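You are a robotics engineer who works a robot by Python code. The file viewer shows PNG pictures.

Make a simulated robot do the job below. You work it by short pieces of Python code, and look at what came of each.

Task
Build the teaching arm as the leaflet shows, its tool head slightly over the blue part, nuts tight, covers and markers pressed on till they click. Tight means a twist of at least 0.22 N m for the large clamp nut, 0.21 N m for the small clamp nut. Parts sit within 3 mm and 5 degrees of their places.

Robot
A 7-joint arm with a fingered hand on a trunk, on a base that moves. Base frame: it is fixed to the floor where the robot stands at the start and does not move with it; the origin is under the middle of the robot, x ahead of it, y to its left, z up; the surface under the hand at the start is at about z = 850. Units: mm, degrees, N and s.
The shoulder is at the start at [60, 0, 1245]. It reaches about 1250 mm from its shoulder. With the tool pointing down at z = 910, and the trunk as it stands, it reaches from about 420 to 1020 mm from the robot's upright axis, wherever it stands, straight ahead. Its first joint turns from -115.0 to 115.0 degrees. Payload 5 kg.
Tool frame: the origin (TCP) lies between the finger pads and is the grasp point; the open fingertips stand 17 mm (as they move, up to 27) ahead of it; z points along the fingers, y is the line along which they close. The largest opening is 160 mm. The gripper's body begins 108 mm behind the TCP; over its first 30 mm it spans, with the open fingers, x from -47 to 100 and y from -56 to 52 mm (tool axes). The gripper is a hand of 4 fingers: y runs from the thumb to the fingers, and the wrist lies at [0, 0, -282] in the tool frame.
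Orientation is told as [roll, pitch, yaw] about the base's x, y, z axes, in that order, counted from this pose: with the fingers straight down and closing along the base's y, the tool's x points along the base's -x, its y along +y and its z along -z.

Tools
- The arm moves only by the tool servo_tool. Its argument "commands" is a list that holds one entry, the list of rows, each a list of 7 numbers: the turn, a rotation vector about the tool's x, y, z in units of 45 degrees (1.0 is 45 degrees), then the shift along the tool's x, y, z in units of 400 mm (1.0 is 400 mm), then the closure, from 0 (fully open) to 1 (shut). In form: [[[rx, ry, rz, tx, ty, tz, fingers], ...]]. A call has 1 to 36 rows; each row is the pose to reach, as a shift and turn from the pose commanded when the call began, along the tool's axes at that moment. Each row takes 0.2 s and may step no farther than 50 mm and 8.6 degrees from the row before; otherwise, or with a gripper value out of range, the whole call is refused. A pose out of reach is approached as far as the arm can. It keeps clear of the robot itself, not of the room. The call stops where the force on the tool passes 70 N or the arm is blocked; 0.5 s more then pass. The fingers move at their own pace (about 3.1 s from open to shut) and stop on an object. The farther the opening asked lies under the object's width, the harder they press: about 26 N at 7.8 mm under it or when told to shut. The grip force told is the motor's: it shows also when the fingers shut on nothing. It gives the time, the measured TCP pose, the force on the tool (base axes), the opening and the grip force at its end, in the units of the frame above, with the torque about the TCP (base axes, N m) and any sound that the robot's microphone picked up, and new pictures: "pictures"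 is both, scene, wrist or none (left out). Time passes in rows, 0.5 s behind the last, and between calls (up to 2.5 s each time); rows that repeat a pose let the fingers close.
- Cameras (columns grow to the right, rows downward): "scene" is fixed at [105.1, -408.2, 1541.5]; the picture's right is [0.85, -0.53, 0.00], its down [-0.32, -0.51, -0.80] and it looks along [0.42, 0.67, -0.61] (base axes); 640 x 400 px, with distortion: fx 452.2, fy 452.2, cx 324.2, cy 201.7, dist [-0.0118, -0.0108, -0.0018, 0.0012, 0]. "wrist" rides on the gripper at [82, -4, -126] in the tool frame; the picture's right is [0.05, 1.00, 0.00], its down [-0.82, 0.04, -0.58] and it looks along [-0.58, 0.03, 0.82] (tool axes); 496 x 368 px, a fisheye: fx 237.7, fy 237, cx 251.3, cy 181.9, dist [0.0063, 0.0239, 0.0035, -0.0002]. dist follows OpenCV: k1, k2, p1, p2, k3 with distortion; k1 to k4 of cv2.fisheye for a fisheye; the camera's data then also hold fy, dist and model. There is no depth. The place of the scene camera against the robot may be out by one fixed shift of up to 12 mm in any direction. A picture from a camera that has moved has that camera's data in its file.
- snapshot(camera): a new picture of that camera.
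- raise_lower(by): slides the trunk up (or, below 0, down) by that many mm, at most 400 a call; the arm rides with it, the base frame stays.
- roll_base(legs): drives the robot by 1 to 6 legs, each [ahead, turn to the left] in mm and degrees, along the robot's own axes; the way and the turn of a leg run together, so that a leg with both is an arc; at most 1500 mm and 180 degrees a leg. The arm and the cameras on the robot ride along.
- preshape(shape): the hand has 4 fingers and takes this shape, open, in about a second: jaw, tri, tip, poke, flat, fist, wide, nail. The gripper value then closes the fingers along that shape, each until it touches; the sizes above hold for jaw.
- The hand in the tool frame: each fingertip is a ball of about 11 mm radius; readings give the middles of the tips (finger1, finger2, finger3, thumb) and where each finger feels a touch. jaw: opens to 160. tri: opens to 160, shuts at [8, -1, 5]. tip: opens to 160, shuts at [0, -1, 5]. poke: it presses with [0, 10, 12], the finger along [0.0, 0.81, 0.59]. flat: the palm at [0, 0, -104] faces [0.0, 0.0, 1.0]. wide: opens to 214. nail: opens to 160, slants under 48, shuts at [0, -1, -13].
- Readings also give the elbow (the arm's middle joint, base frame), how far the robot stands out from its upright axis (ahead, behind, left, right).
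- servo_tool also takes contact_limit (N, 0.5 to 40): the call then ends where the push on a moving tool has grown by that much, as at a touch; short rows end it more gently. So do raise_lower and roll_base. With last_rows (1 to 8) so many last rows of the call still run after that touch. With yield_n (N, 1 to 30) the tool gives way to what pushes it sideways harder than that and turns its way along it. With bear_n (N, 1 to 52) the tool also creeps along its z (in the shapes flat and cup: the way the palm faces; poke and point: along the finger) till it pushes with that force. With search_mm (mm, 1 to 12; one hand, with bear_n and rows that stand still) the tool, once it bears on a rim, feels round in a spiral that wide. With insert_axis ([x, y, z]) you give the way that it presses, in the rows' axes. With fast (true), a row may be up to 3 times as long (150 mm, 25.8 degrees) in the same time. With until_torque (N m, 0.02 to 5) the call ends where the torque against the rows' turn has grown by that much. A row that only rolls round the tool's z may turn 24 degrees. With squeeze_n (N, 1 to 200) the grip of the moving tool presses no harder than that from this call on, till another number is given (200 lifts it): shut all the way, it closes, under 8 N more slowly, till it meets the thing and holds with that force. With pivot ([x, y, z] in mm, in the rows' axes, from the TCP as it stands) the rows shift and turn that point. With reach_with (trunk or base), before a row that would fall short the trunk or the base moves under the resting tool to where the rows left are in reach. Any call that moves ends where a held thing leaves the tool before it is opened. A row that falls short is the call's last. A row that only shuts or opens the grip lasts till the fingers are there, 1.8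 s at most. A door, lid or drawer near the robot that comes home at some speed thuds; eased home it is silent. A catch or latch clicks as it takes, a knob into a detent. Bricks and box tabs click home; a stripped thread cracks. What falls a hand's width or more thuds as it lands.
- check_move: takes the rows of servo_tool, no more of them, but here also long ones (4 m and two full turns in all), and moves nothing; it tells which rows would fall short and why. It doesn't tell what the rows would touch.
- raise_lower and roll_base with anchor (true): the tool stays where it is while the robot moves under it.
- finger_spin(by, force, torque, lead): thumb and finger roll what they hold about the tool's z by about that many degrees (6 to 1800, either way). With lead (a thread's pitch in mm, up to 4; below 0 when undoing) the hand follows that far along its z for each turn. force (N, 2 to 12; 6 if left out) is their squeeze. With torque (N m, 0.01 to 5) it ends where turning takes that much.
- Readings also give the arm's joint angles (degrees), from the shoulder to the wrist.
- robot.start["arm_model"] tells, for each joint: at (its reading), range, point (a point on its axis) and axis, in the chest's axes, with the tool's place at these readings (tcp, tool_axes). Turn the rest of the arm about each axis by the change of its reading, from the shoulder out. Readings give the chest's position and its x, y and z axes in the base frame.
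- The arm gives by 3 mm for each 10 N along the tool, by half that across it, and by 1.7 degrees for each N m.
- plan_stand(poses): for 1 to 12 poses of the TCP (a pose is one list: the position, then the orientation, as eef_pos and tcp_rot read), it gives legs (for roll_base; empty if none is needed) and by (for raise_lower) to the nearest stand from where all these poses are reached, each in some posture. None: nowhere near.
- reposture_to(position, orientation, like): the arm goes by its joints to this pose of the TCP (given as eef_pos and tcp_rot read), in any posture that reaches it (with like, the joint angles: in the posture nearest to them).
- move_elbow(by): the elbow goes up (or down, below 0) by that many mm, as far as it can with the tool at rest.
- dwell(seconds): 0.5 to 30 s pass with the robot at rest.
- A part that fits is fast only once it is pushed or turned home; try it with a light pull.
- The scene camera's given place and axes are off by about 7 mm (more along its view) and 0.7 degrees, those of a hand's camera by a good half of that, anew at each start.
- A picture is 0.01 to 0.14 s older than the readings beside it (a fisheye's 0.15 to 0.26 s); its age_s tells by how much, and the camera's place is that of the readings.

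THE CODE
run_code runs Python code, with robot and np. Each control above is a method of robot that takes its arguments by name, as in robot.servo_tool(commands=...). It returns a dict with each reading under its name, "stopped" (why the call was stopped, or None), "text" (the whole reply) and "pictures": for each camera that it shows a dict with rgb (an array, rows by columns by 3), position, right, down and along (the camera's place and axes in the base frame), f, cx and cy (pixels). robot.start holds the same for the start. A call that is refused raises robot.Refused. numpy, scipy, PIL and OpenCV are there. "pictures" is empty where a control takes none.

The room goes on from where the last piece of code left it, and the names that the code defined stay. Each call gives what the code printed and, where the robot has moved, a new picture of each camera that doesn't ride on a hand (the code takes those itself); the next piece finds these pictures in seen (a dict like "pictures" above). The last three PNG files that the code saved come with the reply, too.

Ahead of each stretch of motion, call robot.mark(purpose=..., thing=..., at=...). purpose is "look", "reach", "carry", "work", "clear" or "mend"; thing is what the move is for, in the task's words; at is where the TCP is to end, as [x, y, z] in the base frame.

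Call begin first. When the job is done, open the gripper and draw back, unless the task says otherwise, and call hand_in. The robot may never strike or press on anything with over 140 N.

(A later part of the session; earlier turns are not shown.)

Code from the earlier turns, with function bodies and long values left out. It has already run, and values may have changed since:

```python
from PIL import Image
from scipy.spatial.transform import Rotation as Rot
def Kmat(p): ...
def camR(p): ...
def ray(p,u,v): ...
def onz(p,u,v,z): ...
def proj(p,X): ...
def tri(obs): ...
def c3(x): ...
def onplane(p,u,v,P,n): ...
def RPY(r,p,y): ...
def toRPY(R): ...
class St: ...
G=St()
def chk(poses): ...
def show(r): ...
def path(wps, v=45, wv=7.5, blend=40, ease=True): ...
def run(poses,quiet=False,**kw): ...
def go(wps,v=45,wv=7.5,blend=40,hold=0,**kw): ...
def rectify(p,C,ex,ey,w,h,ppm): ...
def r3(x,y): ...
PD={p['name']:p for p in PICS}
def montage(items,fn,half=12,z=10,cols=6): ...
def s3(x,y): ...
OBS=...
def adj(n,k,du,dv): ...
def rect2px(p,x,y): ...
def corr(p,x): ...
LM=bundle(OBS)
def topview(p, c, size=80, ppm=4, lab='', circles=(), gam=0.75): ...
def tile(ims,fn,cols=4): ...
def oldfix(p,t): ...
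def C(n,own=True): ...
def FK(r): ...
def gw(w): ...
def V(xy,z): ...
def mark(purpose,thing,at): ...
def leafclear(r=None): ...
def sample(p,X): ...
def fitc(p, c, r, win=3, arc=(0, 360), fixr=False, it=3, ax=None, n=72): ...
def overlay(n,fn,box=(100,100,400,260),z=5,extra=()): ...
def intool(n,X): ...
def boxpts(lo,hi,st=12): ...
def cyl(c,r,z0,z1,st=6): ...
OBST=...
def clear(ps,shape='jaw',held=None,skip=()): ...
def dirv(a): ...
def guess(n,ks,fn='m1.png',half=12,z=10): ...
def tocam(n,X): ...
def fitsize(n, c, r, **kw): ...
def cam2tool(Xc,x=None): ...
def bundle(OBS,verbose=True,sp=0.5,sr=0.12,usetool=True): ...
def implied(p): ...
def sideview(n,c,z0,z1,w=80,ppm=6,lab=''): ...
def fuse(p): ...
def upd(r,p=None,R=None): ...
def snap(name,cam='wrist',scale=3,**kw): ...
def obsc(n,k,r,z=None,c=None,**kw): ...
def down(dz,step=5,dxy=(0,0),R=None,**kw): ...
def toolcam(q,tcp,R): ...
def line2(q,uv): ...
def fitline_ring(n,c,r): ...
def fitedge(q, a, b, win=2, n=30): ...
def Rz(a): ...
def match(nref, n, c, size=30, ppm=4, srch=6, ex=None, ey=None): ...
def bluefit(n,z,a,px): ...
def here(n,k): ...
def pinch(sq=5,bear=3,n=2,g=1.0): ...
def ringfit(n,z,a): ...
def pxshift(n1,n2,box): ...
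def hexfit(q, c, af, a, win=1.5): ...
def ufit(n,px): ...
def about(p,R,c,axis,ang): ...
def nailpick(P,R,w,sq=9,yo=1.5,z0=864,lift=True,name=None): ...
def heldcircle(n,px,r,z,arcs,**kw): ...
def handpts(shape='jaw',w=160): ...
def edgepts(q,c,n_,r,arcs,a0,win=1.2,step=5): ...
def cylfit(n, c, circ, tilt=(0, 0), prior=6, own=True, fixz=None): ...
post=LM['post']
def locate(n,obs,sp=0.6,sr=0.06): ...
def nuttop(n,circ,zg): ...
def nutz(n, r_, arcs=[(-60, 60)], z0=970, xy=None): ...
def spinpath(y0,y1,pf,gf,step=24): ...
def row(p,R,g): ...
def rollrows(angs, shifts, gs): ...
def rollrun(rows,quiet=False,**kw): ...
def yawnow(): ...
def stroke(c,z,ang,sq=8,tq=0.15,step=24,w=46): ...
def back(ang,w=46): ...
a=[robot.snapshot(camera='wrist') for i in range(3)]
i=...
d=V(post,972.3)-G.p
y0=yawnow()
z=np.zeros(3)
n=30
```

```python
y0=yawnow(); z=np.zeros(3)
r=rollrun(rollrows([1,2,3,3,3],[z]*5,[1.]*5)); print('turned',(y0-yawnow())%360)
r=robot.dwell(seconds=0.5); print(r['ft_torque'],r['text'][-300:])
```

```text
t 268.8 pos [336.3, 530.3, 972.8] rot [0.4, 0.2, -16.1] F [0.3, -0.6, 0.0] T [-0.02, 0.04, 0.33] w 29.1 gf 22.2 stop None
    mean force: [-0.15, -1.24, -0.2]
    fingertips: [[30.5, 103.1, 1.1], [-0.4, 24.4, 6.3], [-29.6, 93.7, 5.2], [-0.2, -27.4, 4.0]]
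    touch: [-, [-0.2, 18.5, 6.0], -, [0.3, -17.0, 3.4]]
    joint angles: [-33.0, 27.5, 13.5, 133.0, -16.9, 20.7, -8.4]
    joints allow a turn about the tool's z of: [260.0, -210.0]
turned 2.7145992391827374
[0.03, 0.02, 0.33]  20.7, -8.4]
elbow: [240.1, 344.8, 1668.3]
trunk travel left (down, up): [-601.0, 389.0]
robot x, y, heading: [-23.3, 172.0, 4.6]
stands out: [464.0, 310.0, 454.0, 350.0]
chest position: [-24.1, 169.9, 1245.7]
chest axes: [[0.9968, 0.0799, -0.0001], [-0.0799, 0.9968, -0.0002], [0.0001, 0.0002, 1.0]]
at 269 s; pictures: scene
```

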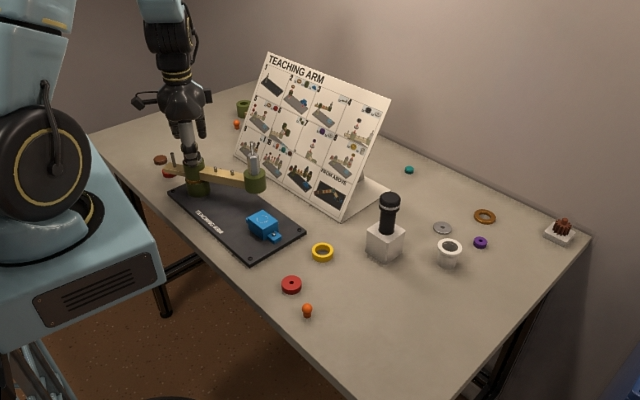

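```python
snap('n12',scale=0)
mark('clear','large clamp nut',V(G.p,1030))
r=robot.preshape(shape='nail'); upd(r); G.g=0.
snap('n13')
OBST['brown']=cyl(LM['brown'],17,851,865); OBST['plate']=boxpts([-10,-10,858],[337,147,864],10)@np.array([dirv(-78.55),dirv(11.45),[0,0,1]])+V(LM['sc1'],0)
OBST['post']=np.r_[cyl(post,6,950,985),cyl(post,19,950,971),cyl(post,27,866,953)]
P=LM['red1']
for yw in(-60,-70,-80,-90,-100): print(yw,clear([(V(P,850),RPY(0,0,yw),gw(47))],'nail'))
```

```text
-60 {'leaflet': 49, 'post': 42, 'link': 23, 'brown': 16, 'plate': 47}
-70 {'leaflet': 34, 'post': 42, 'link': 22, 'brown': 22, 'plate': 49}
-80 {'leaflet': 36, 'post': 43, 'link': 19, 'brown': 31, 'plate': 38}
-90 {'leaflet': 39, 'post': 42, 'link': 20, 'brown': 40, 'plate': 18}
-100 {'leaflet': 37, 'post': 45, 'link': 19, 'brown': 38, 'plate': 4}
at 270 s; pictures: scene, n13.png
```

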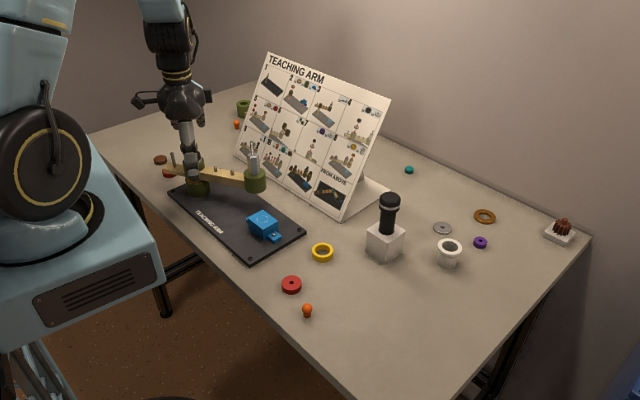

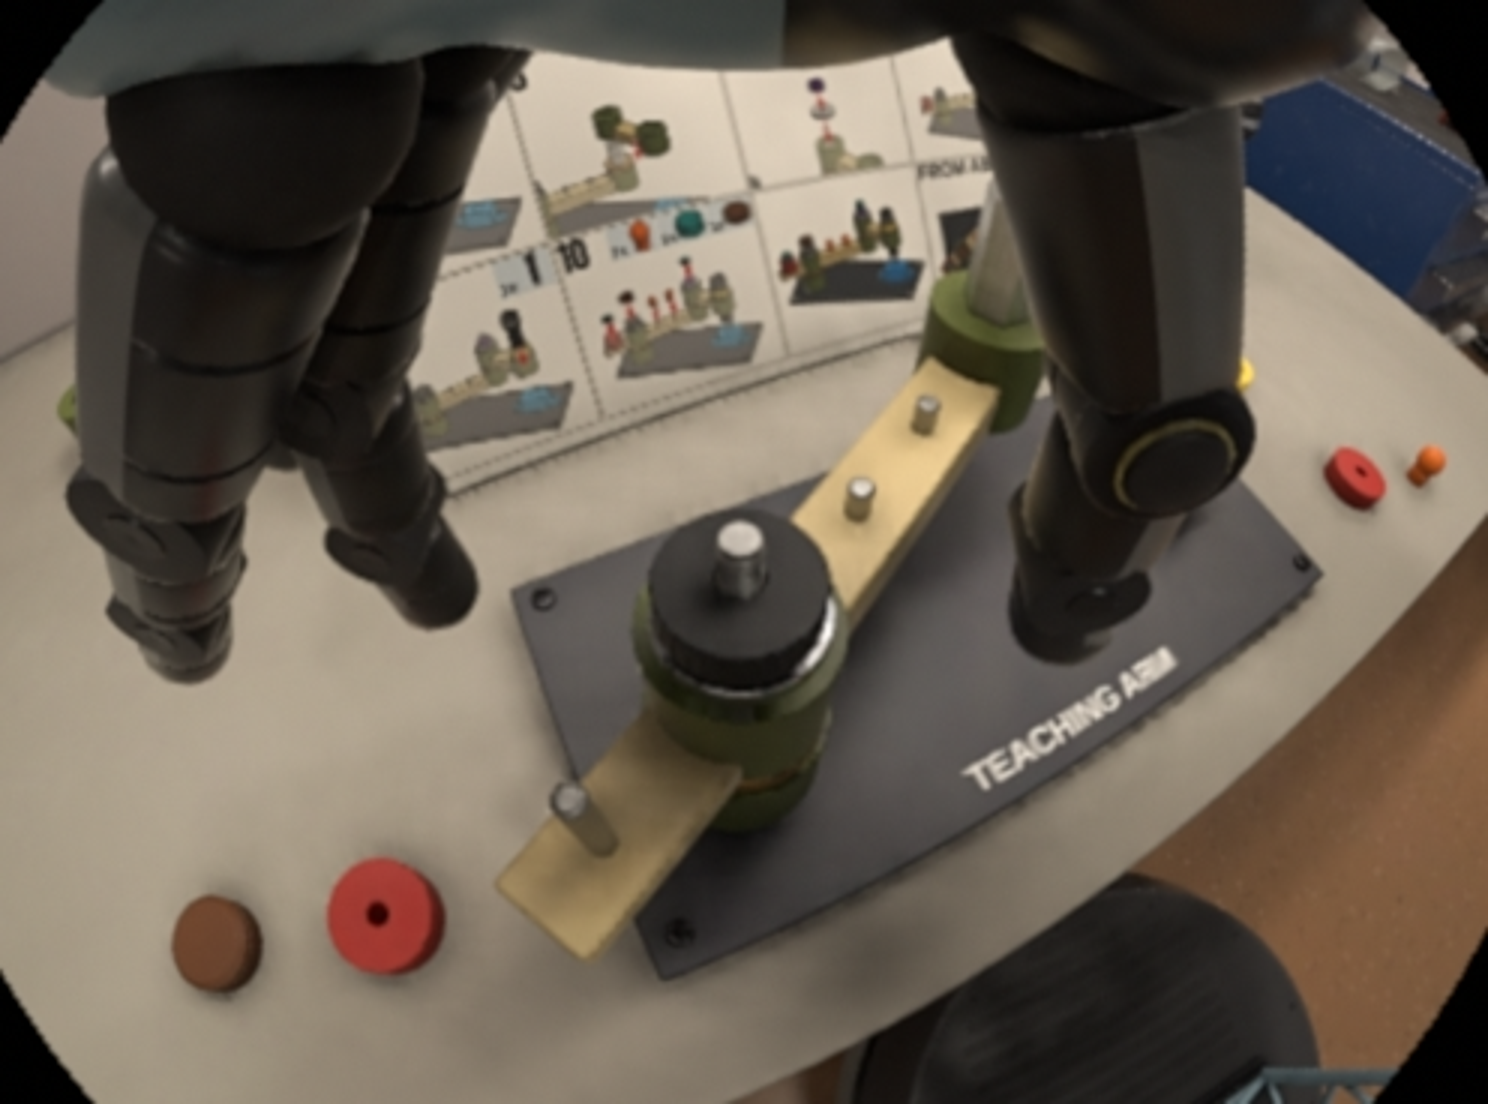

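```python
OBS['n13']={'post':r3(740,538),'sc2':r3(543,598),'sc1':r3(680,932),'sc4':r3(1302,562),'red1':r3(378,914),'red2':r3(1361,472),'tailpin':r3(569,798),'pinA':r3(861,488),'pinB':r3(928,403)}
OBS['n11']={'post':r3(740,533),'sc2':r3(531,958),'tailpin':r3(959,738),'pin1':r3(521,391),'sc4':r3(622,280),'red2':r3(550,213)}
OBS['n6']={'sc2':r3(1017,795),'tailpin':r3(765,443),'pinA':r3(727,898),'post':r3(753,565)}
montage([(PD[n],*uv,k) for n in('n13','n11','n6') for k,uv in OBS[n].items()],'m1.png')
del OBS['n6']
LM.update(bundle(OBS,verbose=['post','tailpin','red1','red2','sc2'],sp=0.6,sr=0.05)); post=LM['post']
print('nut top',nutz('n13',18.4,z0=970,arcs=[(-50,-15),(15,50)]))
print(onz(C('n13'),*OBS['n13']['pinA'],945.3),onz(C('n13'),*OBS['n13']['pinB'],945.5))
P=LM['red1']; Rd=RPY(0,0,-80); p0=G.p.copy()
wps=[(V(p0,1025),RPY(0,0,-22),gw(130)),(V(P,1020)+[0,4,0],Rd,gw(60)),(V(P,880)+[0,2,0],Rd,gw(48))]
ps=path(wps,blend=35); print(len(ps),clear(ps[1:],'nail'))
mark('reach','red weight',V(P,851))
r=run(ps+[ps[-1]]); print(G.mp-wps[-1][0])
snap('d1')
```

```text
cost 90.08453209611493 wrist [ 1.14 -2.07  2.23 -0.07  0.01 -0.17] [0.26 0.84 1.05 0.04 0.03 0.03]
scene [ 8.29  5.5   3.54 -0.06  0.16 -0.76] [1.37 1.68 1.36 0.07 0.06 0.06]
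old [-0.6   0.87  0.  ] [0.6  0.73 0.04]
tool [array([  1.3 ,   4.19, -10.71])]
red1 [301.67 661.24 865.07] [0.36 0.4  1.36] {'S1': 0.1, 'B1': 0.1, 'p1': 0.1, 'p2': 0.1, 'r17': 0.1, 'n13': 0.2}
red2 [387.29 139.06 864.87] [0.33 0.42 1.32] {'S1': 0.2, 'B1': 0.2, 'b3': 0.2, 'u1': 0.2, 'r8': 0.1, 'n13': 0.4, 'n11': 0.4}
post [336.24 529.88 985.32] [0.29 0.29 1.33] {'S1': 0.4, 'B1': 0.1, 'B2': 0.5, 'p1': 0.1, 'p2': 0.1, 'p3': 0.1, 'r17': 0.4, 'n13': 0.3, 'n11': 0.4}
sc2 [413.49 589.49 864.95] [0.35 0.32 1.35] {'S1': 0.2, 'B1': 0.3, 'B2': 0.4, 'r17': 0.1, 'w1': 0.2, 'w3': 0.2, 'n13': 0.2, 'n11': 0.3}
tailpin [299.92 572.44 963.42] [0.33 0.32 1.41] {'n13': 0.0, 'n11': 0.0}
nut top 971.6000000000024
[374.23 485.69 945.3 ] [403.1  451.98 945.5 ]
14 {'leaflet': 42, 'post': 37, 'link': 43, 'brown': 44, 'plate': 43}
t 273.7 pos [302.9, 661.0, 880.2] rot [0.0, 0.1, -80.0] F [0.0, 0.4, -0.1] T [-0.01, -0.01, 0.0] w 48.7 gf 0.1 stop None
    fingertips: [[30.3, 123.3, -13.8], [0.7, 33.5, -11.1], [-29.5, 124.6, -13.5], [-0.1, -36.3, -13.9]]
    joint angles: [-56.5, 42.5, 0.3, 119.1, -0.4, 18.4, 51.8]
    joints allow a turn about the tool's z of: [180.0, -280.0]
[ 0.65 -1.69 -0.26]
at 274 s; pictures: scene, m1.png, d1.png
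```

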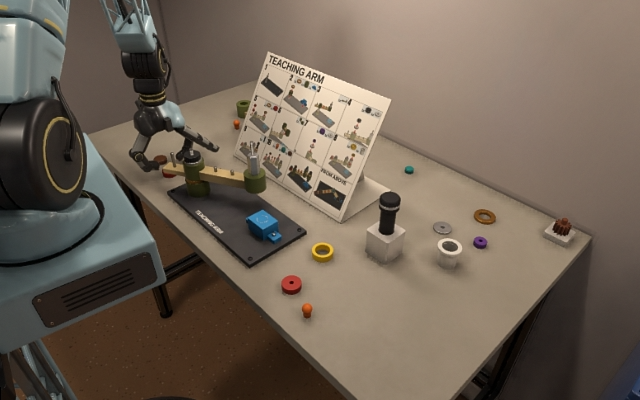

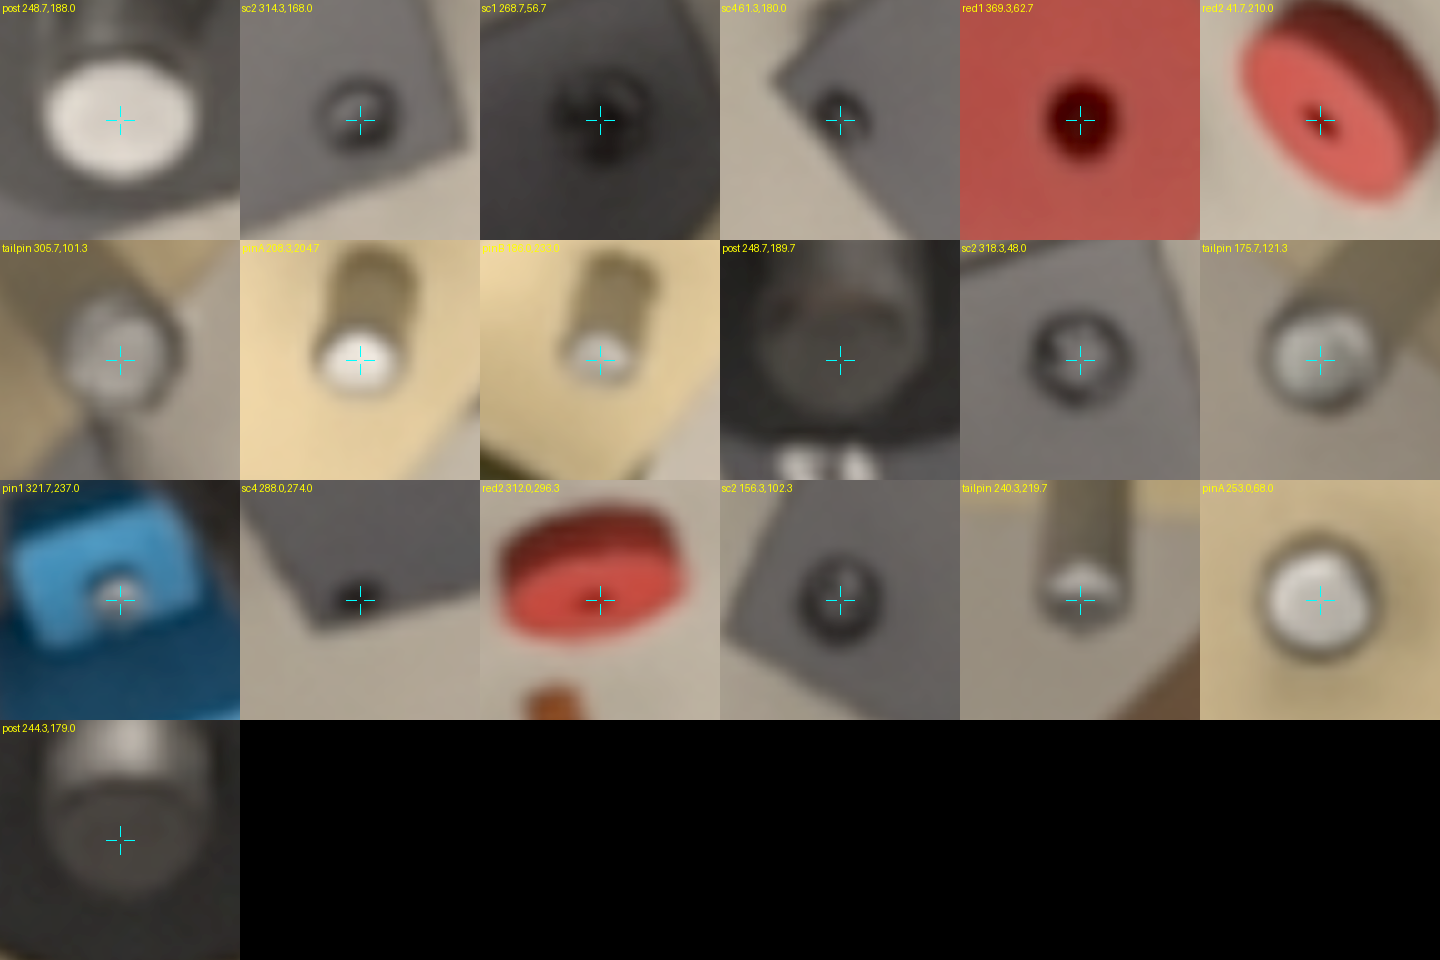

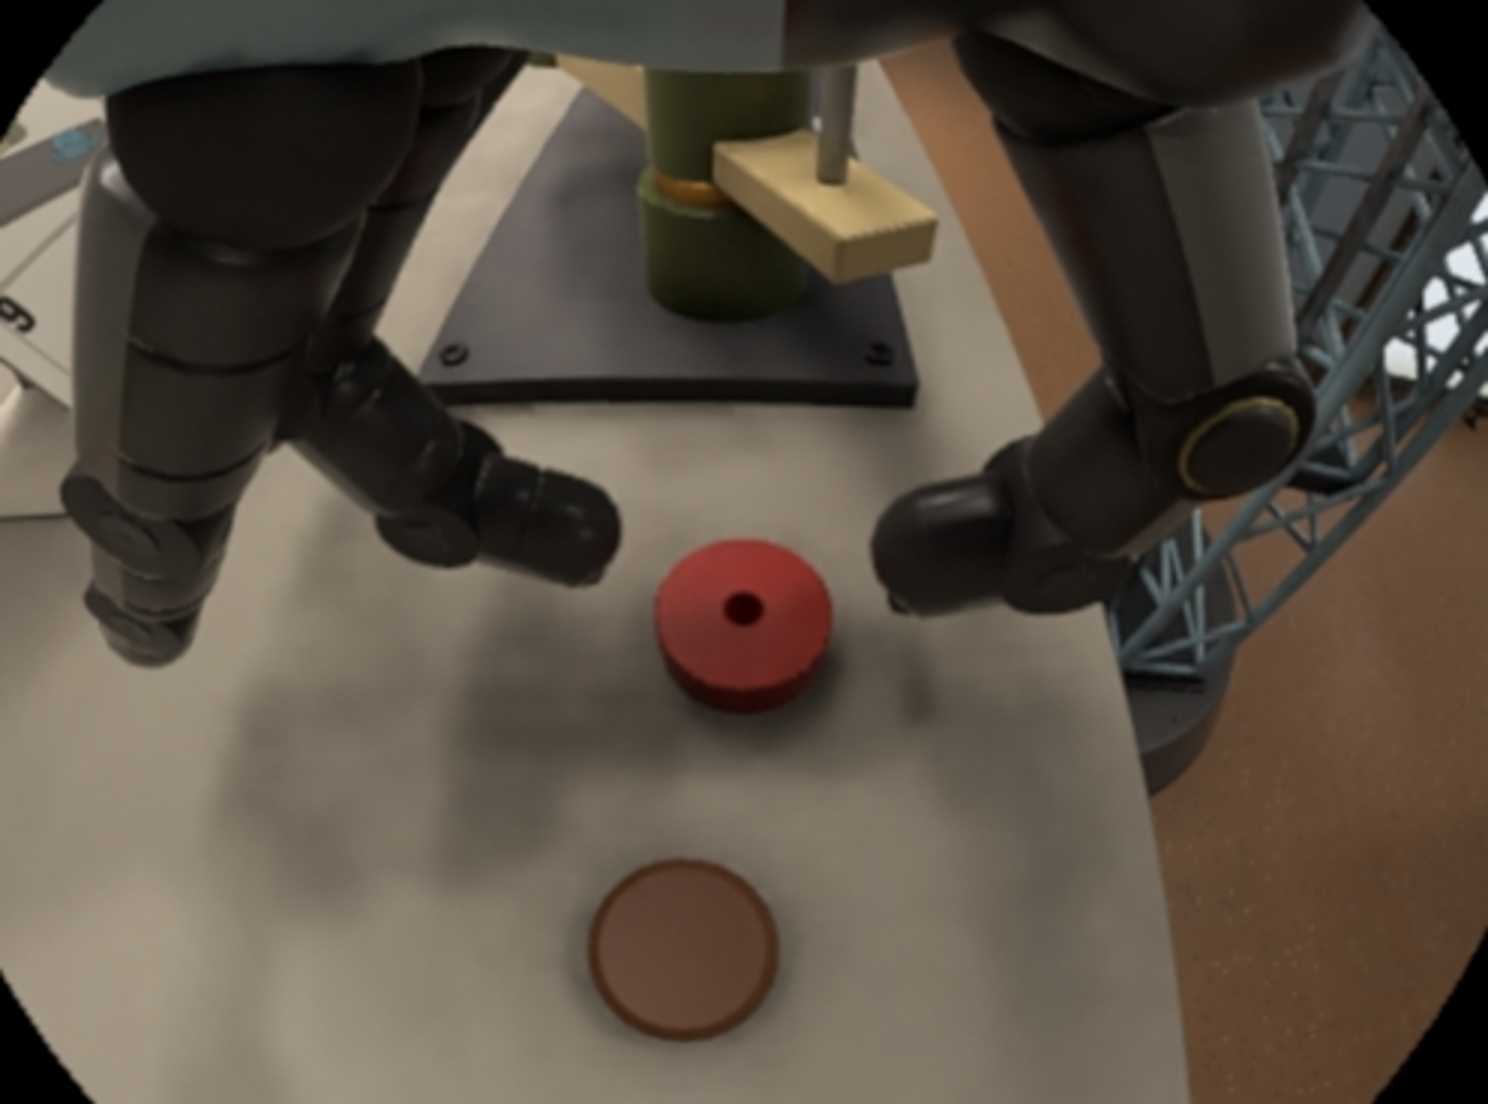

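```python
print(obsc('d1','red1',19.8,win=2,arc=(-170,10)),fitc(C('d1'),LM['red1'],4.1,win=1),fitc(C('d1'),LM['brown'],17.3,win=2.5))
def thickpick(P,R,w,sq=12,yo=1.3,z=849.5,lift=(2,6,13)):
    T=V(P,z)+R@np.array([0,yo,0]); dz=G.p[2]-z
    r=down(dz,step=4.5,dxy=(T-G.p)[:2],R=R,contact_limit=3,quiet=True); print('down',G.mp-T,r['stopped'] is not None)
    r=run([(G.p.copy(),G.R.copy(),1.)],squeeze_n=sq)
    if lift and r['grip_width']>w-25:
        p0=G.p.copy(); r=run([(p0+[0,0,z],R,1.0) for z in lift])
    return r
P=here('d1','red1')
r=thickpick(P,Rd,48,lift=None)
snap('d2')
```

```text
(array([301.9 , 661.23, 865.07]), 20.13, 0.1) (array([301.96, 660.66, 865.07]), 4.35, 0.09) (array([296.73, 735.11, 864.93]), 17.58, 0.02)
down [0.39 1.14 0.67] True
t 278.3 pos [305.2, 662.3, 849.5] rot [0.5, 0.2, -80.1] F [2.8, 0.5, 3.4] T [0.13, -0.52, 0.01] w 31.9 gf 12.4 stop None
    mean force: [0.67, 0.0, 1.02]
    fingertips: [[30.3, 116.3, -7.3], [-0.1, 24.9, -11.1], [-30.1, 115.5, -7.6], [-0.4, -29.7, -13.2]]
    touch: [[29.7, 115.8, 0.7], [0.6, 17.3, -11.6], [-30.3, 115.5, 1.4], [-0.4, -19.6, -13.2]]
    joint angles: [-57.0, 45.7, -0.4, 118.5, -0.4, 15.3, 52.0]
    joints allow a turn about the tool's z of: [180.0, -280.0]
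at 278 s; pictures: scene, d2.png
```

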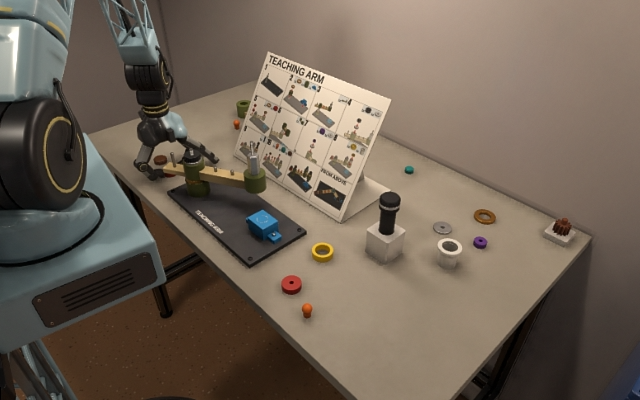

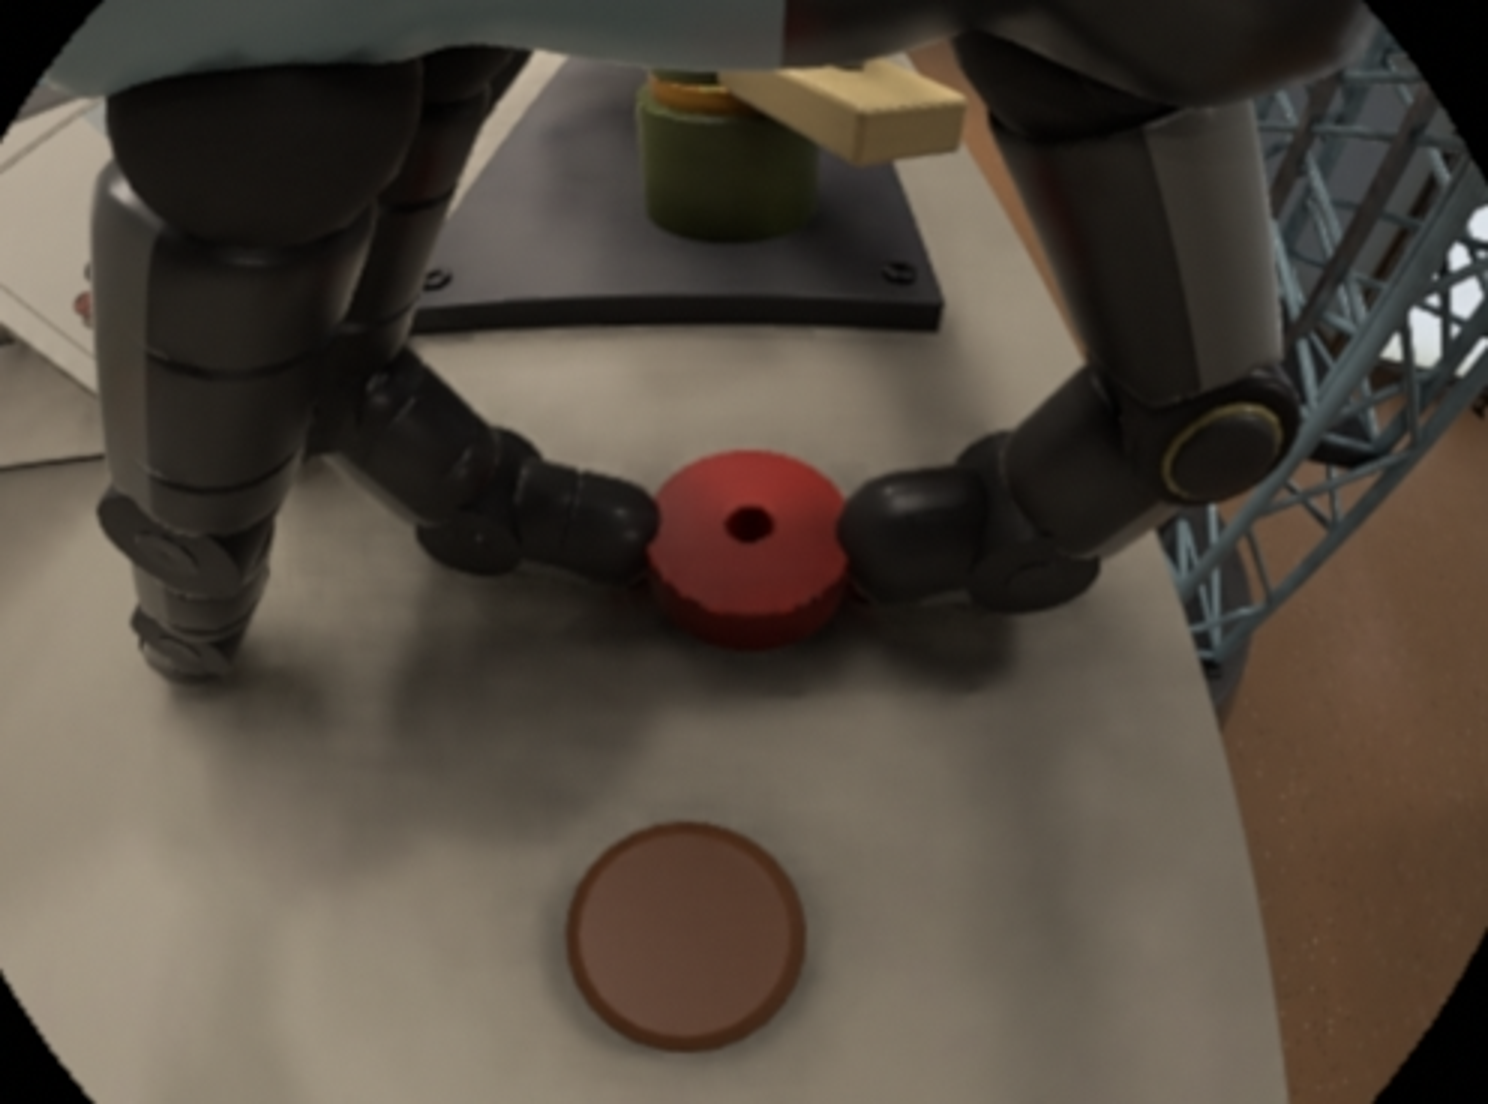

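```python
print(G.p,G.mp,toRPY(G.R),toRPY(G.mR),G.g)
print({k:np.round(v,1).tolist() for k,v in LM.items()})
print(OBST.keys())
```

```text
[305.04 662.8  850.43] [305.04 662.8  850.43] [  0.62   0.17 -80.24] [  0.62   0.17 -80.24] 1.0
{'teal1': [860.6, 339.5, 862.1], 'washR': [771.5, 115.1, 856.3], 'purple': [804.2, 31.8, 863.7], 'ringF': [886.2, 92.1, 858.3], 'white': [700.0, 29.5, 899.5], 'tool': [607.6, 126.4, 997.0], 'blue': [912.5, 215.5, 887.5], 'bluehole': [877.6, 202.9, 862.3], 'hexU': [648.8, -71.9, 893.8], 'upin1': [593.4, -87.3, 885.8], 'upin2': [550.7, -99.7, 886.1], 'tail': [702.9, -57.0, 902.9], 'epost': [495.6, -115.5, 975.7], 'washL': [490.5, 807.4, 856.5], 'red1': [301.7, 661.2, 865.1], 'red2': [387.3, 139.1, 864.9], 'yellow': [487.9, 185.8, 867.3], 'ringN': [432.8, -25.0, 858.5], 'nut': [510.7, -19.8, 863.8], 'or1': [557.2, 807.4, 870.8], 'or2': [378.6, 63.4, 870.8], 'post': [336.2, 529.9, 985.3], 'pin1': [402.0, 347.7, 878.2], 'pin2': [417.1, 273.3, 878.1], 'sc1': [280.6, 562.2, 865.0], 'sc2': [413.5, 589.5, 864.9], 'sc4': [345.7, 243.4, 864.9], 'TL': [627.4, 693.6, 1117.5], 'fhex': [617.1, 881.6, 893.6], 'g21': [617.0, 476.0, 1014.3], 'g22': [574.1, 465.6, 939.2], 'g31': [638.6, 377.7, 1015.3], 'g32': [596.5, 367.4, 939.9], 'g12': [551.0, 564.2, 938.6], 'g02': [527.4, 660.4, 939.1], 'g01': [570.5, 671.0, 1014.1], 'sleeve': [782.6, 711.7, 888.6], 'fround': [638.0, 778.9, 893.8], 'teal2': [752.9, 556.1, 863.5], 'brown': [296.4, 732.7, 864.9], 'sc3': [479.0, 270.4, 865.2], 'g11': [600.4, 575.1, 1011.7], 'txt': [321.7, 372.7, 863.7], 'tailpin': [299.9, 572.4, 963.4], 'pinA': [374.6, 486.4, 945.3], 'pinB': [403.1, 454.3, 945.8]}
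dict_keys(['leaflet', 'post', 'tool', 'white', 'wall', 'blue', 'link', 'epost', 'fore', 'or1', 'or2', 'yellow', 'red2', 'brown', 'plate'])
at 278 s; pictures: none, as the robot has not moved
```

```python
snap('e0'); snap('e0s','scene',2); show(G.last)
```

```text
t 278.3 pos [305.2, 662.3, 849.5] rot [0.5, 0.2, -80.1] F [2.8, 0.5, 3.4] T [0.13, -0.52, 0.01] w 31.9 gf 12.4 stop None
    mean force: [0.67, 0.0, 1.02]
    fingertips: [[30.3, 116.3, -7.3], [-0.1, 24.9, -11.1], [-30.1, 115.5, -7.6], [-0.4, -29.7, -13.2]]
    touch: [[29.7, 115.8, 0.7], [0.6, 17.3, -11.6], [-30.3, 115.5, 1.4], [-0.4, -19.6, -13.2]]
    joint angles: [-57.0, 45.7, -0.4, 118.5, -0.4, 15.3, 52.0]
    joints allow a turn about the tool's z of: [180.0, -280.0]
at 278 s; pictures: e0.png, e0s.png
```

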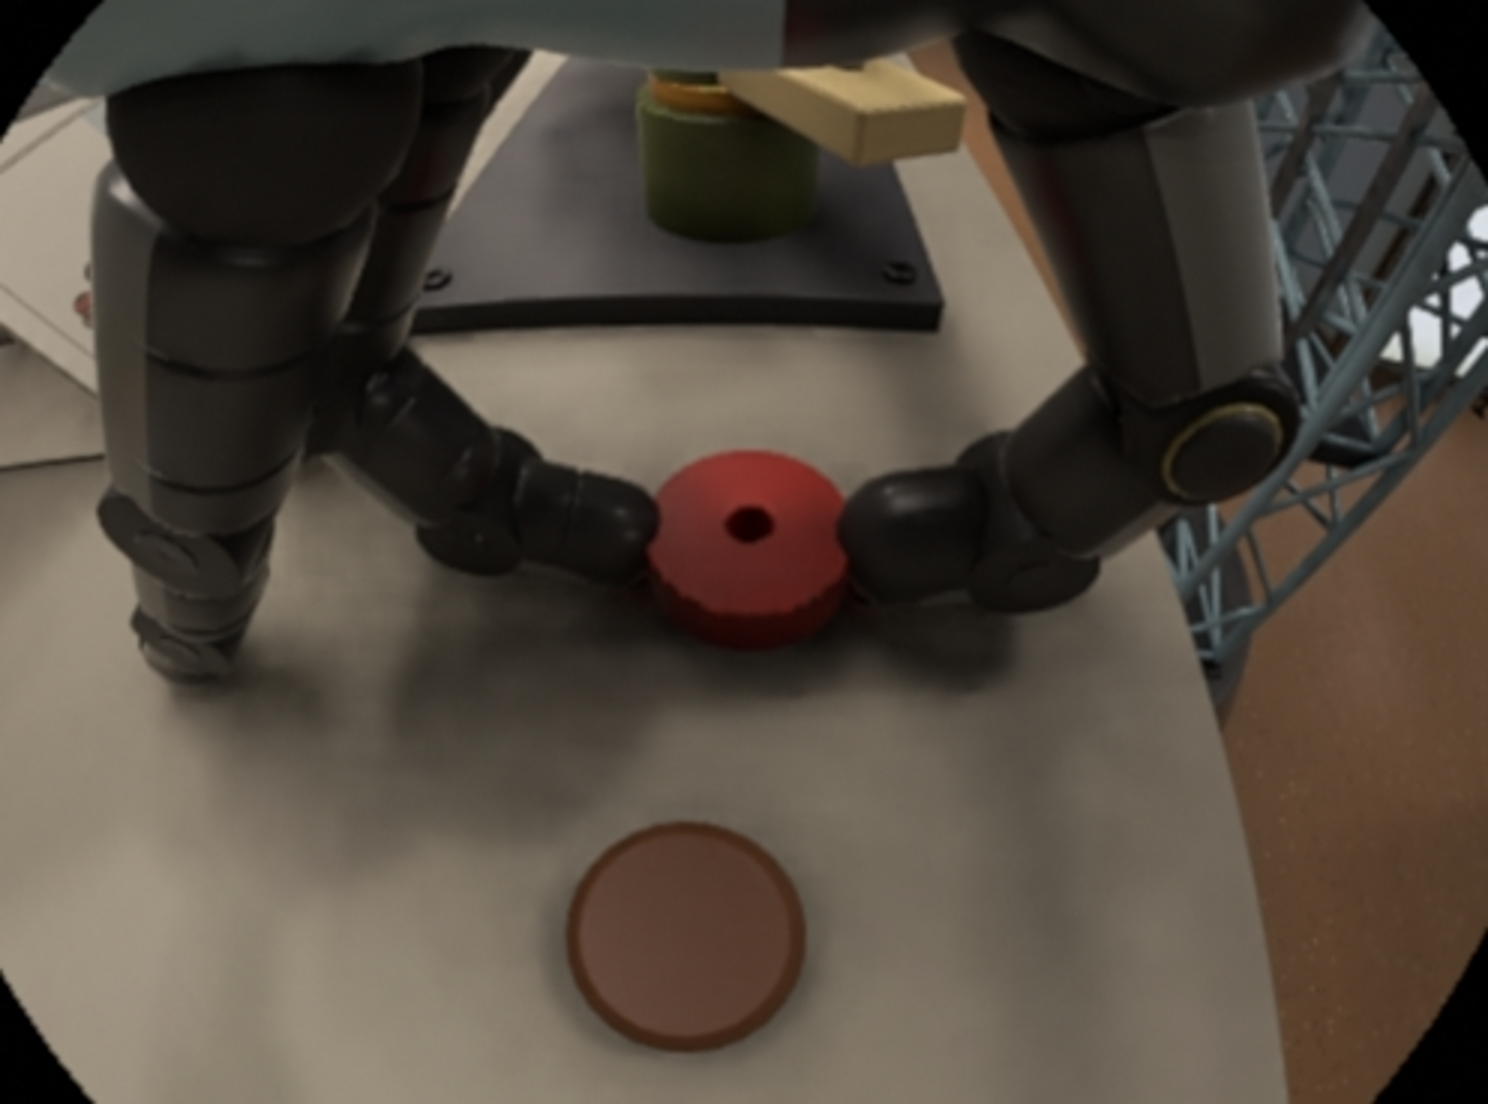

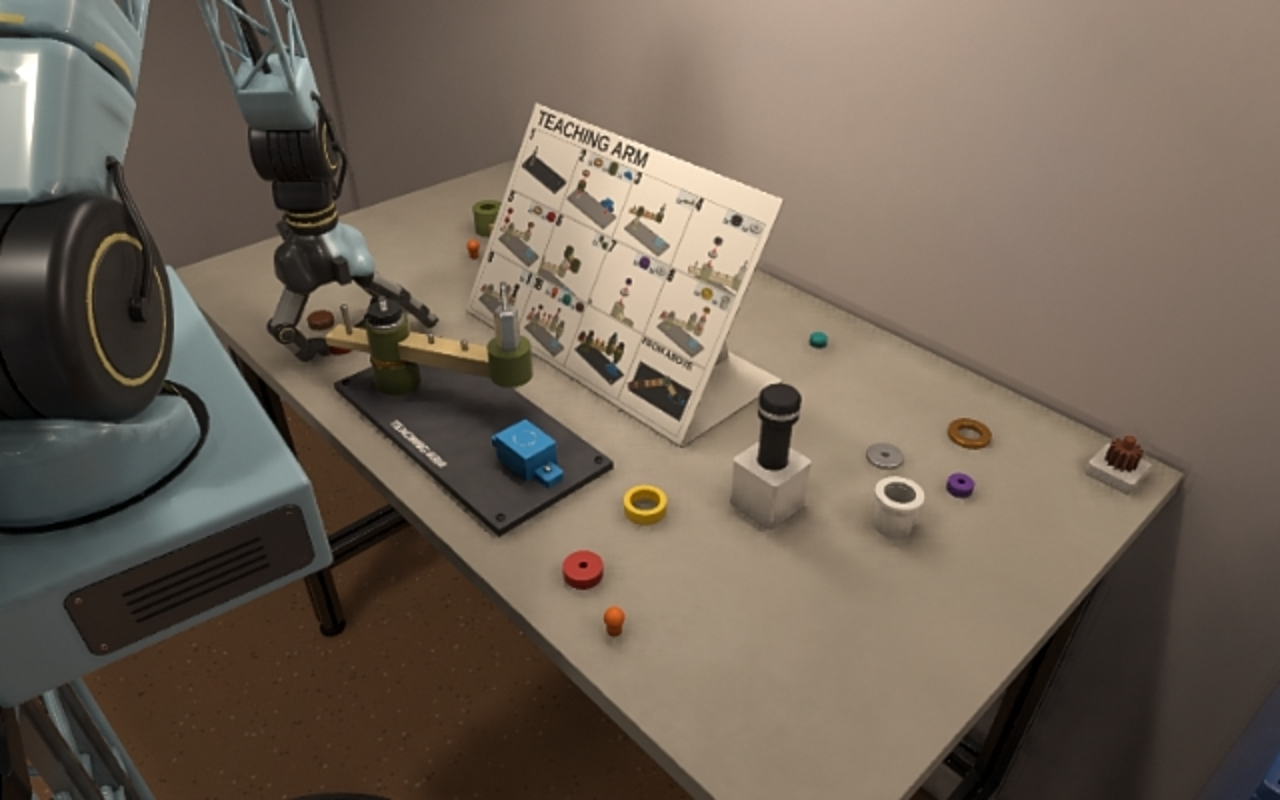

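```python
locate('e0',{'sc1':r3(899,271),'sc2':r3(435,278)})
q=C('e0'); c0=onz(q,*r3(749,524),865)
print(fitc(q,c0,4.2,win=1.5), fitc(q,c0,20,win=2,arc=[(-80-60,-80+60),(100-50,100+50)]))
print(intool('e0',fitc(q,c0,4.2,win=1.5)[0]))
TP=LM['tailpin']
Rk=RPY(0,0,-48.5)
p0=G.p.copy()
ps=path([(p0+[0,0,60],G.R,1.),(V((302,625),985),RPY(0,0,-60),1.),(V(TP[:2],975),Rk,1.)],v=35,wv=6)
print(len(ps),clear(ps,'nail',held=cyl((0,0),20,-15,0)))
print(clear([(V(TP[:2],921),Rk,gw(40))],'nail'))
```

```text
DP [-0.57 -0.88  0.72  0.03 -0.03 -0.02] {'sc1': np.float64(0.2), 'sc2': np.float64(0.6)}
(array([303.21, 661.14, 865.  ]), 4.39, 0.1) (array([303.26, 661.4 , 865.  ]), 19.78, 0.11)
[ -1.28  -1.93 -14.59]
9 {'leaflet': 34, 'post': 17, 'link': 12, 'brown': 33, 'plate': 39}
{'leaflet': 77, 'post': 17, 'link': 4, 'brown': 85, 'plate': 56}
at 278 s; pictures: none, as the robot has not moved
```

```python
mark('carry','red weight',V(TP[:2],921))
p0=G.p.copy(); R0=RPY(0,0,-80.2)
off=np.array([-1.3,-1.9,0])
H=V(TP[:2],972)-Rk@off
lift=[(p0+[-0.5*min(1,z/5),0,z],R0,1.0) for z in (0.7,1.6,3,5,9,16)]
r=run(lift)
if r['grip_width']>25:
    G.p=G.p; ps=path([(p0+[0,0,80],R0,1.),(V((302,630),990),RPY(0,0,-65),1.),(H+[0,0,10],Rk,1.),(H,Rk,1.)],v=35,wv=6,blend=40)
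    print(clear(ps,'nail',held=cyl((0,0),20,-15,0)))
    r=run(ps+[ps[-1]]*2); snap('e1')
```

```text
t 280.0 pos [305.1, 662.0, 865.6] rot [-0.3, -0.1, -80.1] F [-0.5, -0.5, -0.6] T [-0.03, -0.01, 0.02] w 31.4 gf 11.8 stop None
    fingertips: [[30.2, 108.1, -1.9], [-0.1, 24.9, -11.1], [-29.7, 95.9, 4.7], [-0.4, -29.7, -13.2]]
    touch: [-, [0.3, 17.1, -11.9], -, [-0.7, -19.9, -14.3]]
    joint angles: [-56.2, 44.2, 0.4, 118.5, -0.2, 17.6, 51.4]
    joints allow a turn about the tool's z of: [180.0, -280.0]
{'leaflet': 37, 'post': 2, 'link': 9, 'epost': 90, 'brown': 35, 'plate': 10}
t 286.9 pos [336.8, 581.1, 971.3] rot [-0.2, 0.2, -24.1] F [0.6, 0.5, -1.1] T [0.02, 0.02, 0.01] w 31.4 gf 12.0 stop None
    mean force: [-0.31, 0.12, -1.14]
    fingertips: [[30.2, 108.1, -1.9], [-0.1, 24.9, -11.1], [-30.5, 93.6, 4.0], [-0.4, -29.7, -13.2]]
    touch: [-, [0.8, 17.5, -12.3], -, [0.3, -19.9, -14.1]]
    joint angles: [-37.0, 30.2, 13.9, 127.1, -16.6, 24.6, 2.9]
    joints allow a turn about the tool's z of: [240.0, -220.0]
at 287 s; pictures: scene, e1.png
```

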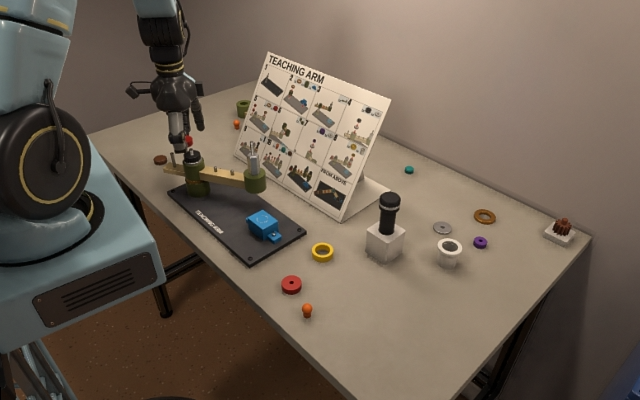

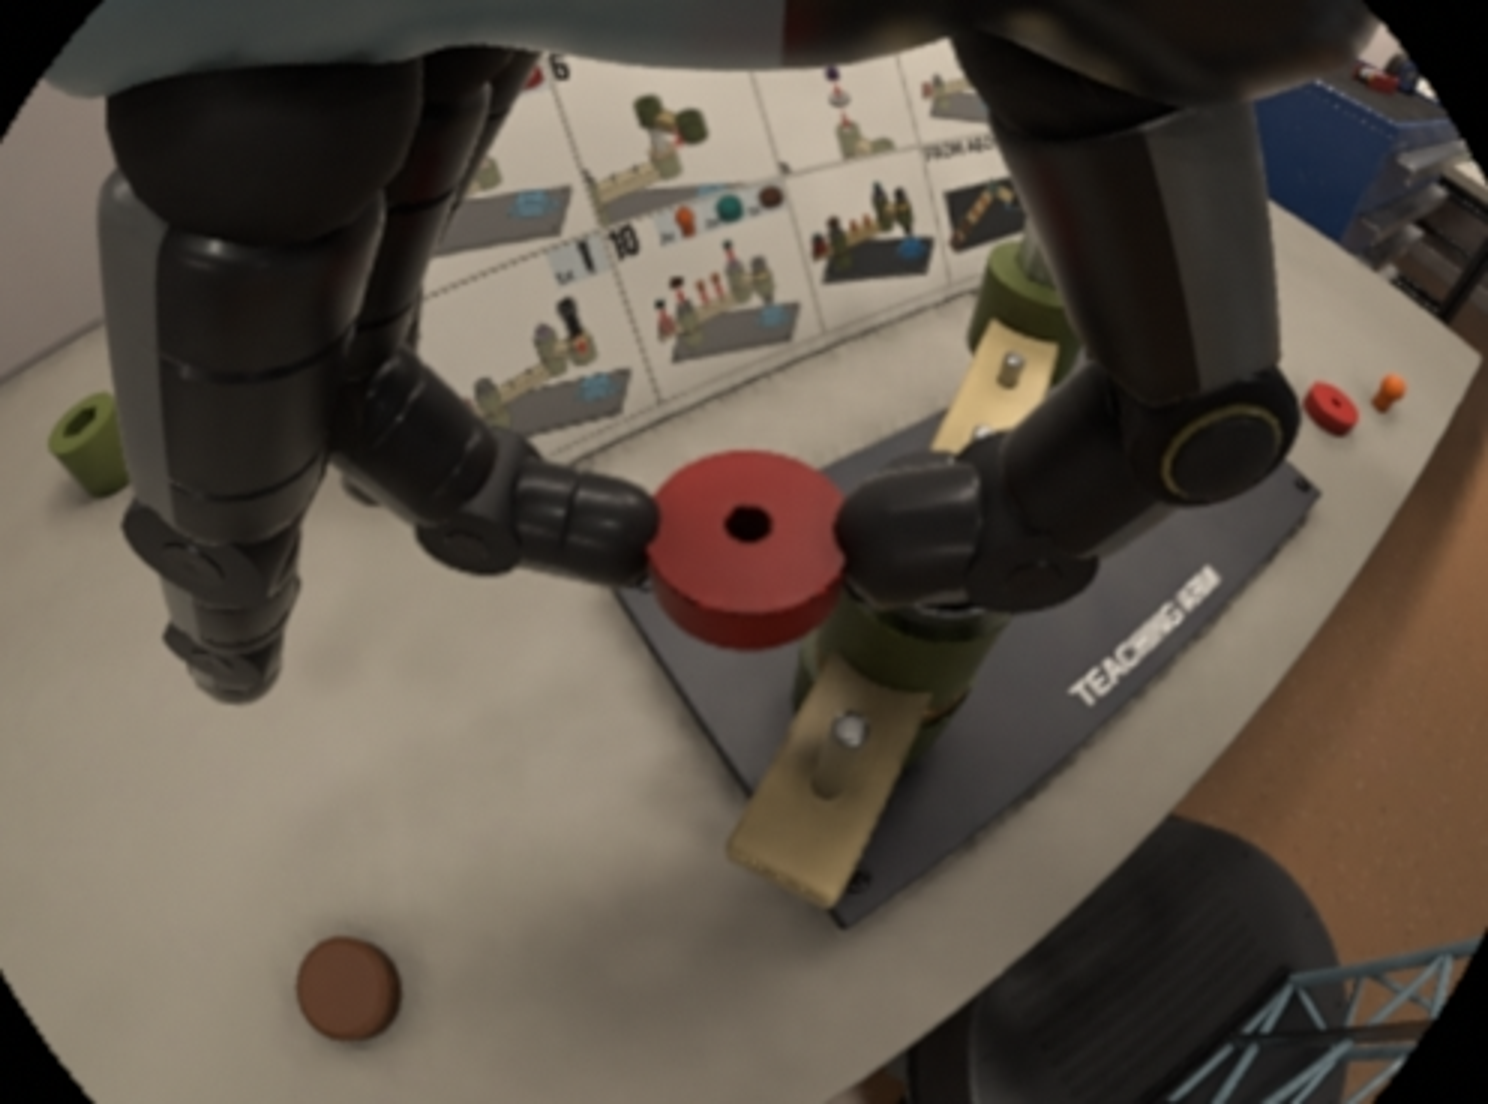

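```python
import types
used=set()
def names(co):
    s=set(co.co_names)
    for c_ in co.co_consts:
        if isinstance(c_,types.CodeType): s|=names(c_)
    return s
gl=globals()
for k_,v_ in list(gl.items()):
    if isinstance(v_,types.FunctionType) and v_.__globals__ is gl:
        for n_ in names(v_.__code__):
            if n_ in gl and not isinstance(gl[n_],(types.FunctionType,types.ModuleType,type)): used.add(n_)
print(sorted(used))
```

```text
['AM', 'CAL', 'DP', 'EQZ', 'G', 'LC', 'LM', 'Lu', 'MOUNT_P', 'MOUNT_R', 'OBS', 'OBST', 'OLD', 'PD', 'R0', 'T', 'TOOLC', 'ZC', 'c_', 'e', 'g', 'p', 'post', 'robot', 'x']
at 287 s; pictures: none, as the robot has not moved
```

```python
Rbad=R0.copy()
R0=np.diag([-1.,1,-1])
# replay: believed start vs true start
Rtrue=RPY(-0.3,-0.1,-80.1); ptrue=np.array([305.1,662.0,865.6])
Rbel=Rot.from_matrix([Rtrue,Rtrue,Rot.from_euler('xyz',[-0.3,-0.1,-80.1],degrees=True).as_matrix()@Rbad]).mean().as_matrix()
Q_=Rtrue@Rbel.T
act=[(ptrue+Q_@(a-ptrue),Q_@b,g_) for a,b,g_ in ps]
for a,b,g_ in act: print(a.round(0),toRPY(b).round(0),clear([(a,b,gw(40))],'nail',held=cyl((0,0),20,-15,0)))
upd(G.last); snap('e1',scale=3)
print(G.p,toRPY(G.R))
q=C('e1')
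for k in ['tailpin','pinB','sc1','sc4','red2','or2','brown']:
    u=proj(q,LM[k])[0]; print(k,((495-u[0])*3+1).round(0),((367-u[1])*3+1).round(0))
```

```text
[304. 662. 874.] [ -0.  -0. -77.] {'leaflet': 35, 'post': 53, 'link': 37, 'brown': 36, 'plate': 44}
[304. 662. 890.] [ -0.  -0. -71.] {'leaflet': 42, 'post': 62, 'link': 44, 'brown': 42, 'plate': 59}
[305. 662. 906.] [ -0.   0. -65.] {'leaflet': 54, 'post': 73, 'link': 45, 'brown': 53, 'plate': 67}
[305. 660. 922.] [ -0.   0. -59.] {'leaflet': 67, 'post': 80, 'link': 39, 'brown': 67, 'plate': 72}
[306. 657. 934.] [ -0.   0. -60.] {'leaflet': 68, 'post': 83, 'link': 38, 'brown': 79, 'plate': 81}
[307. 656. 939.] [ -0.   0. -66.] {'leaflet': 65, 'post': 81, 'link': 42, 'brown': 85, 'plate': 88}
[308. 654. 945.] [ -0.   0. -72.] {'leaflet': 66, 'post': 74, 'link': 45, 'brown': 91, 'plate': 91}
[309. 652. 951.] [ -0.   0. -78.] {'leaflet': 72, 'post': 69, 'link': 48, 'brown': 97, 'plate': 92}
[310. 649. 956.] [ -0.   0. -84.] {'leaflet': 76, 'post': 65, 'link': 50, 'brown': 103, 'plate': 94}
[311. 646. 962.] [ -0.   0. -90.] {'leaflet': 77, 'post': 59, 'link': 52, 'brown': 109, 'plate': 97}
[312. 643. 967.] [ -0.   0. -96.] {'leaflet': 75, 'post': 55, 'link': 50, 'brown': 115, 'plate': 102}
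[313. 640. 971.] [  -0.    0. -102.] {'leaflet': 76, 'post': 49, 'link': 48, 'brown': 119, 'plate': 107}
[314. 637. 975.] [  -0.    0. -108.] {'leaflet': 80, 'post': 41, 'link': 46, 'plate': 110}
[315. 633. 978.] [  -0.    0. -114.] {'leaflet': 85, 'post': 32, 'link': 44, 'epost': 109, 'plate': 113}
[317. 628. 982.] [  -0.    0. -118.] {'leaflet': 90, 'post': 25, 'link': 42, 'epost': 98, 'plate': 117}
[318. 625. 983.] [  -0.    0. -112.] {'leaflet': 85, 'post': 35, 'link': 40, 'epost': 105, 'plate': 118}
[320. 623. 985.] [  -0.    0. -106.] {'leaflet': 82, 'post': 44, 'link': 39, 'epost': 114, 'plate': 119}
[321. 620. 985.] [  -0.    0. -100.] {'leaflet': 80, 'post': 48, 'link': 38}
[322. 617. 986.] [ -0.   0. -94.] {'leaflet': 79, 'post': 51, 'link': 37}
[323. 614. 986.] [ -0.   0. -88.] {'leaflet': 80, 'post': 49, 'link': 33}
[324. 611. 986.] [ -0.   0. -82.] {'leaflet': 82, 'post': 46, 'link': 29}
[326. 608. 986.] [ -0.   0. -76.] {'leaflet': 83, 'post': 43, 'link': 26}
[327. 605. 986.] [ -0.   0. -70.] {'leaflet': 79, 'post': 39, 'link': 23}
[328. 602. 985.] [ -0.   0. -64.] {'leaflet': 77, 'post': 36, 'link': 22}
[329. 599. 985.] [ -0.   0. -58.] {'leaflet': 76, 'post': 31, 'link': 22, 'plate': 120}
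[330. 596. 984.] [ -0.   0. -52.] {'leaflet': 76, 'post': 25, 'link': 21, 'plate': 119}
[331. 594. 984.] [  0.   0. -46.] {'leaflet': 78, 'post': 20, 'link': 21, 'plate': 119}
[332. 592. 983.] [  0.   0. -40.] {'leaflet': 82, 'post': 15, 'link': 20, 'plate': 118}
[333. 590. 983.] [  0.   0. -34.] {'leaflet': 89, 'post': 11, 'link': 20, 'plate': 117}
[334. 588. 982.] [  0.   0. -28.] {'leaflet': 98, 'post': 10, 'link': 20, 'plate': 117}
[336. 584. 980.] [  0.   0. -24.] {'leaflet': 103, 'post': 3, 'link': 21, 'plate': 115}
[337. 580. 972.] [  0.   0. -24.] {'leaflet': 97, 'post': 1, 'link': 17, 'brown': 114, 'plate': 107}
[335.61 581.03 971.41] [ -0.22   0.16 -24.05]
tailpin 847.0 727.0
pinB 1006.0 359.0
sc1 854.0 878.0
sc4 1301.0 484.0
red2 1334.0 402.0
or2 1391.0 387.0
brown 342.0 986.0
at 287 s; pictures: e1.png
```

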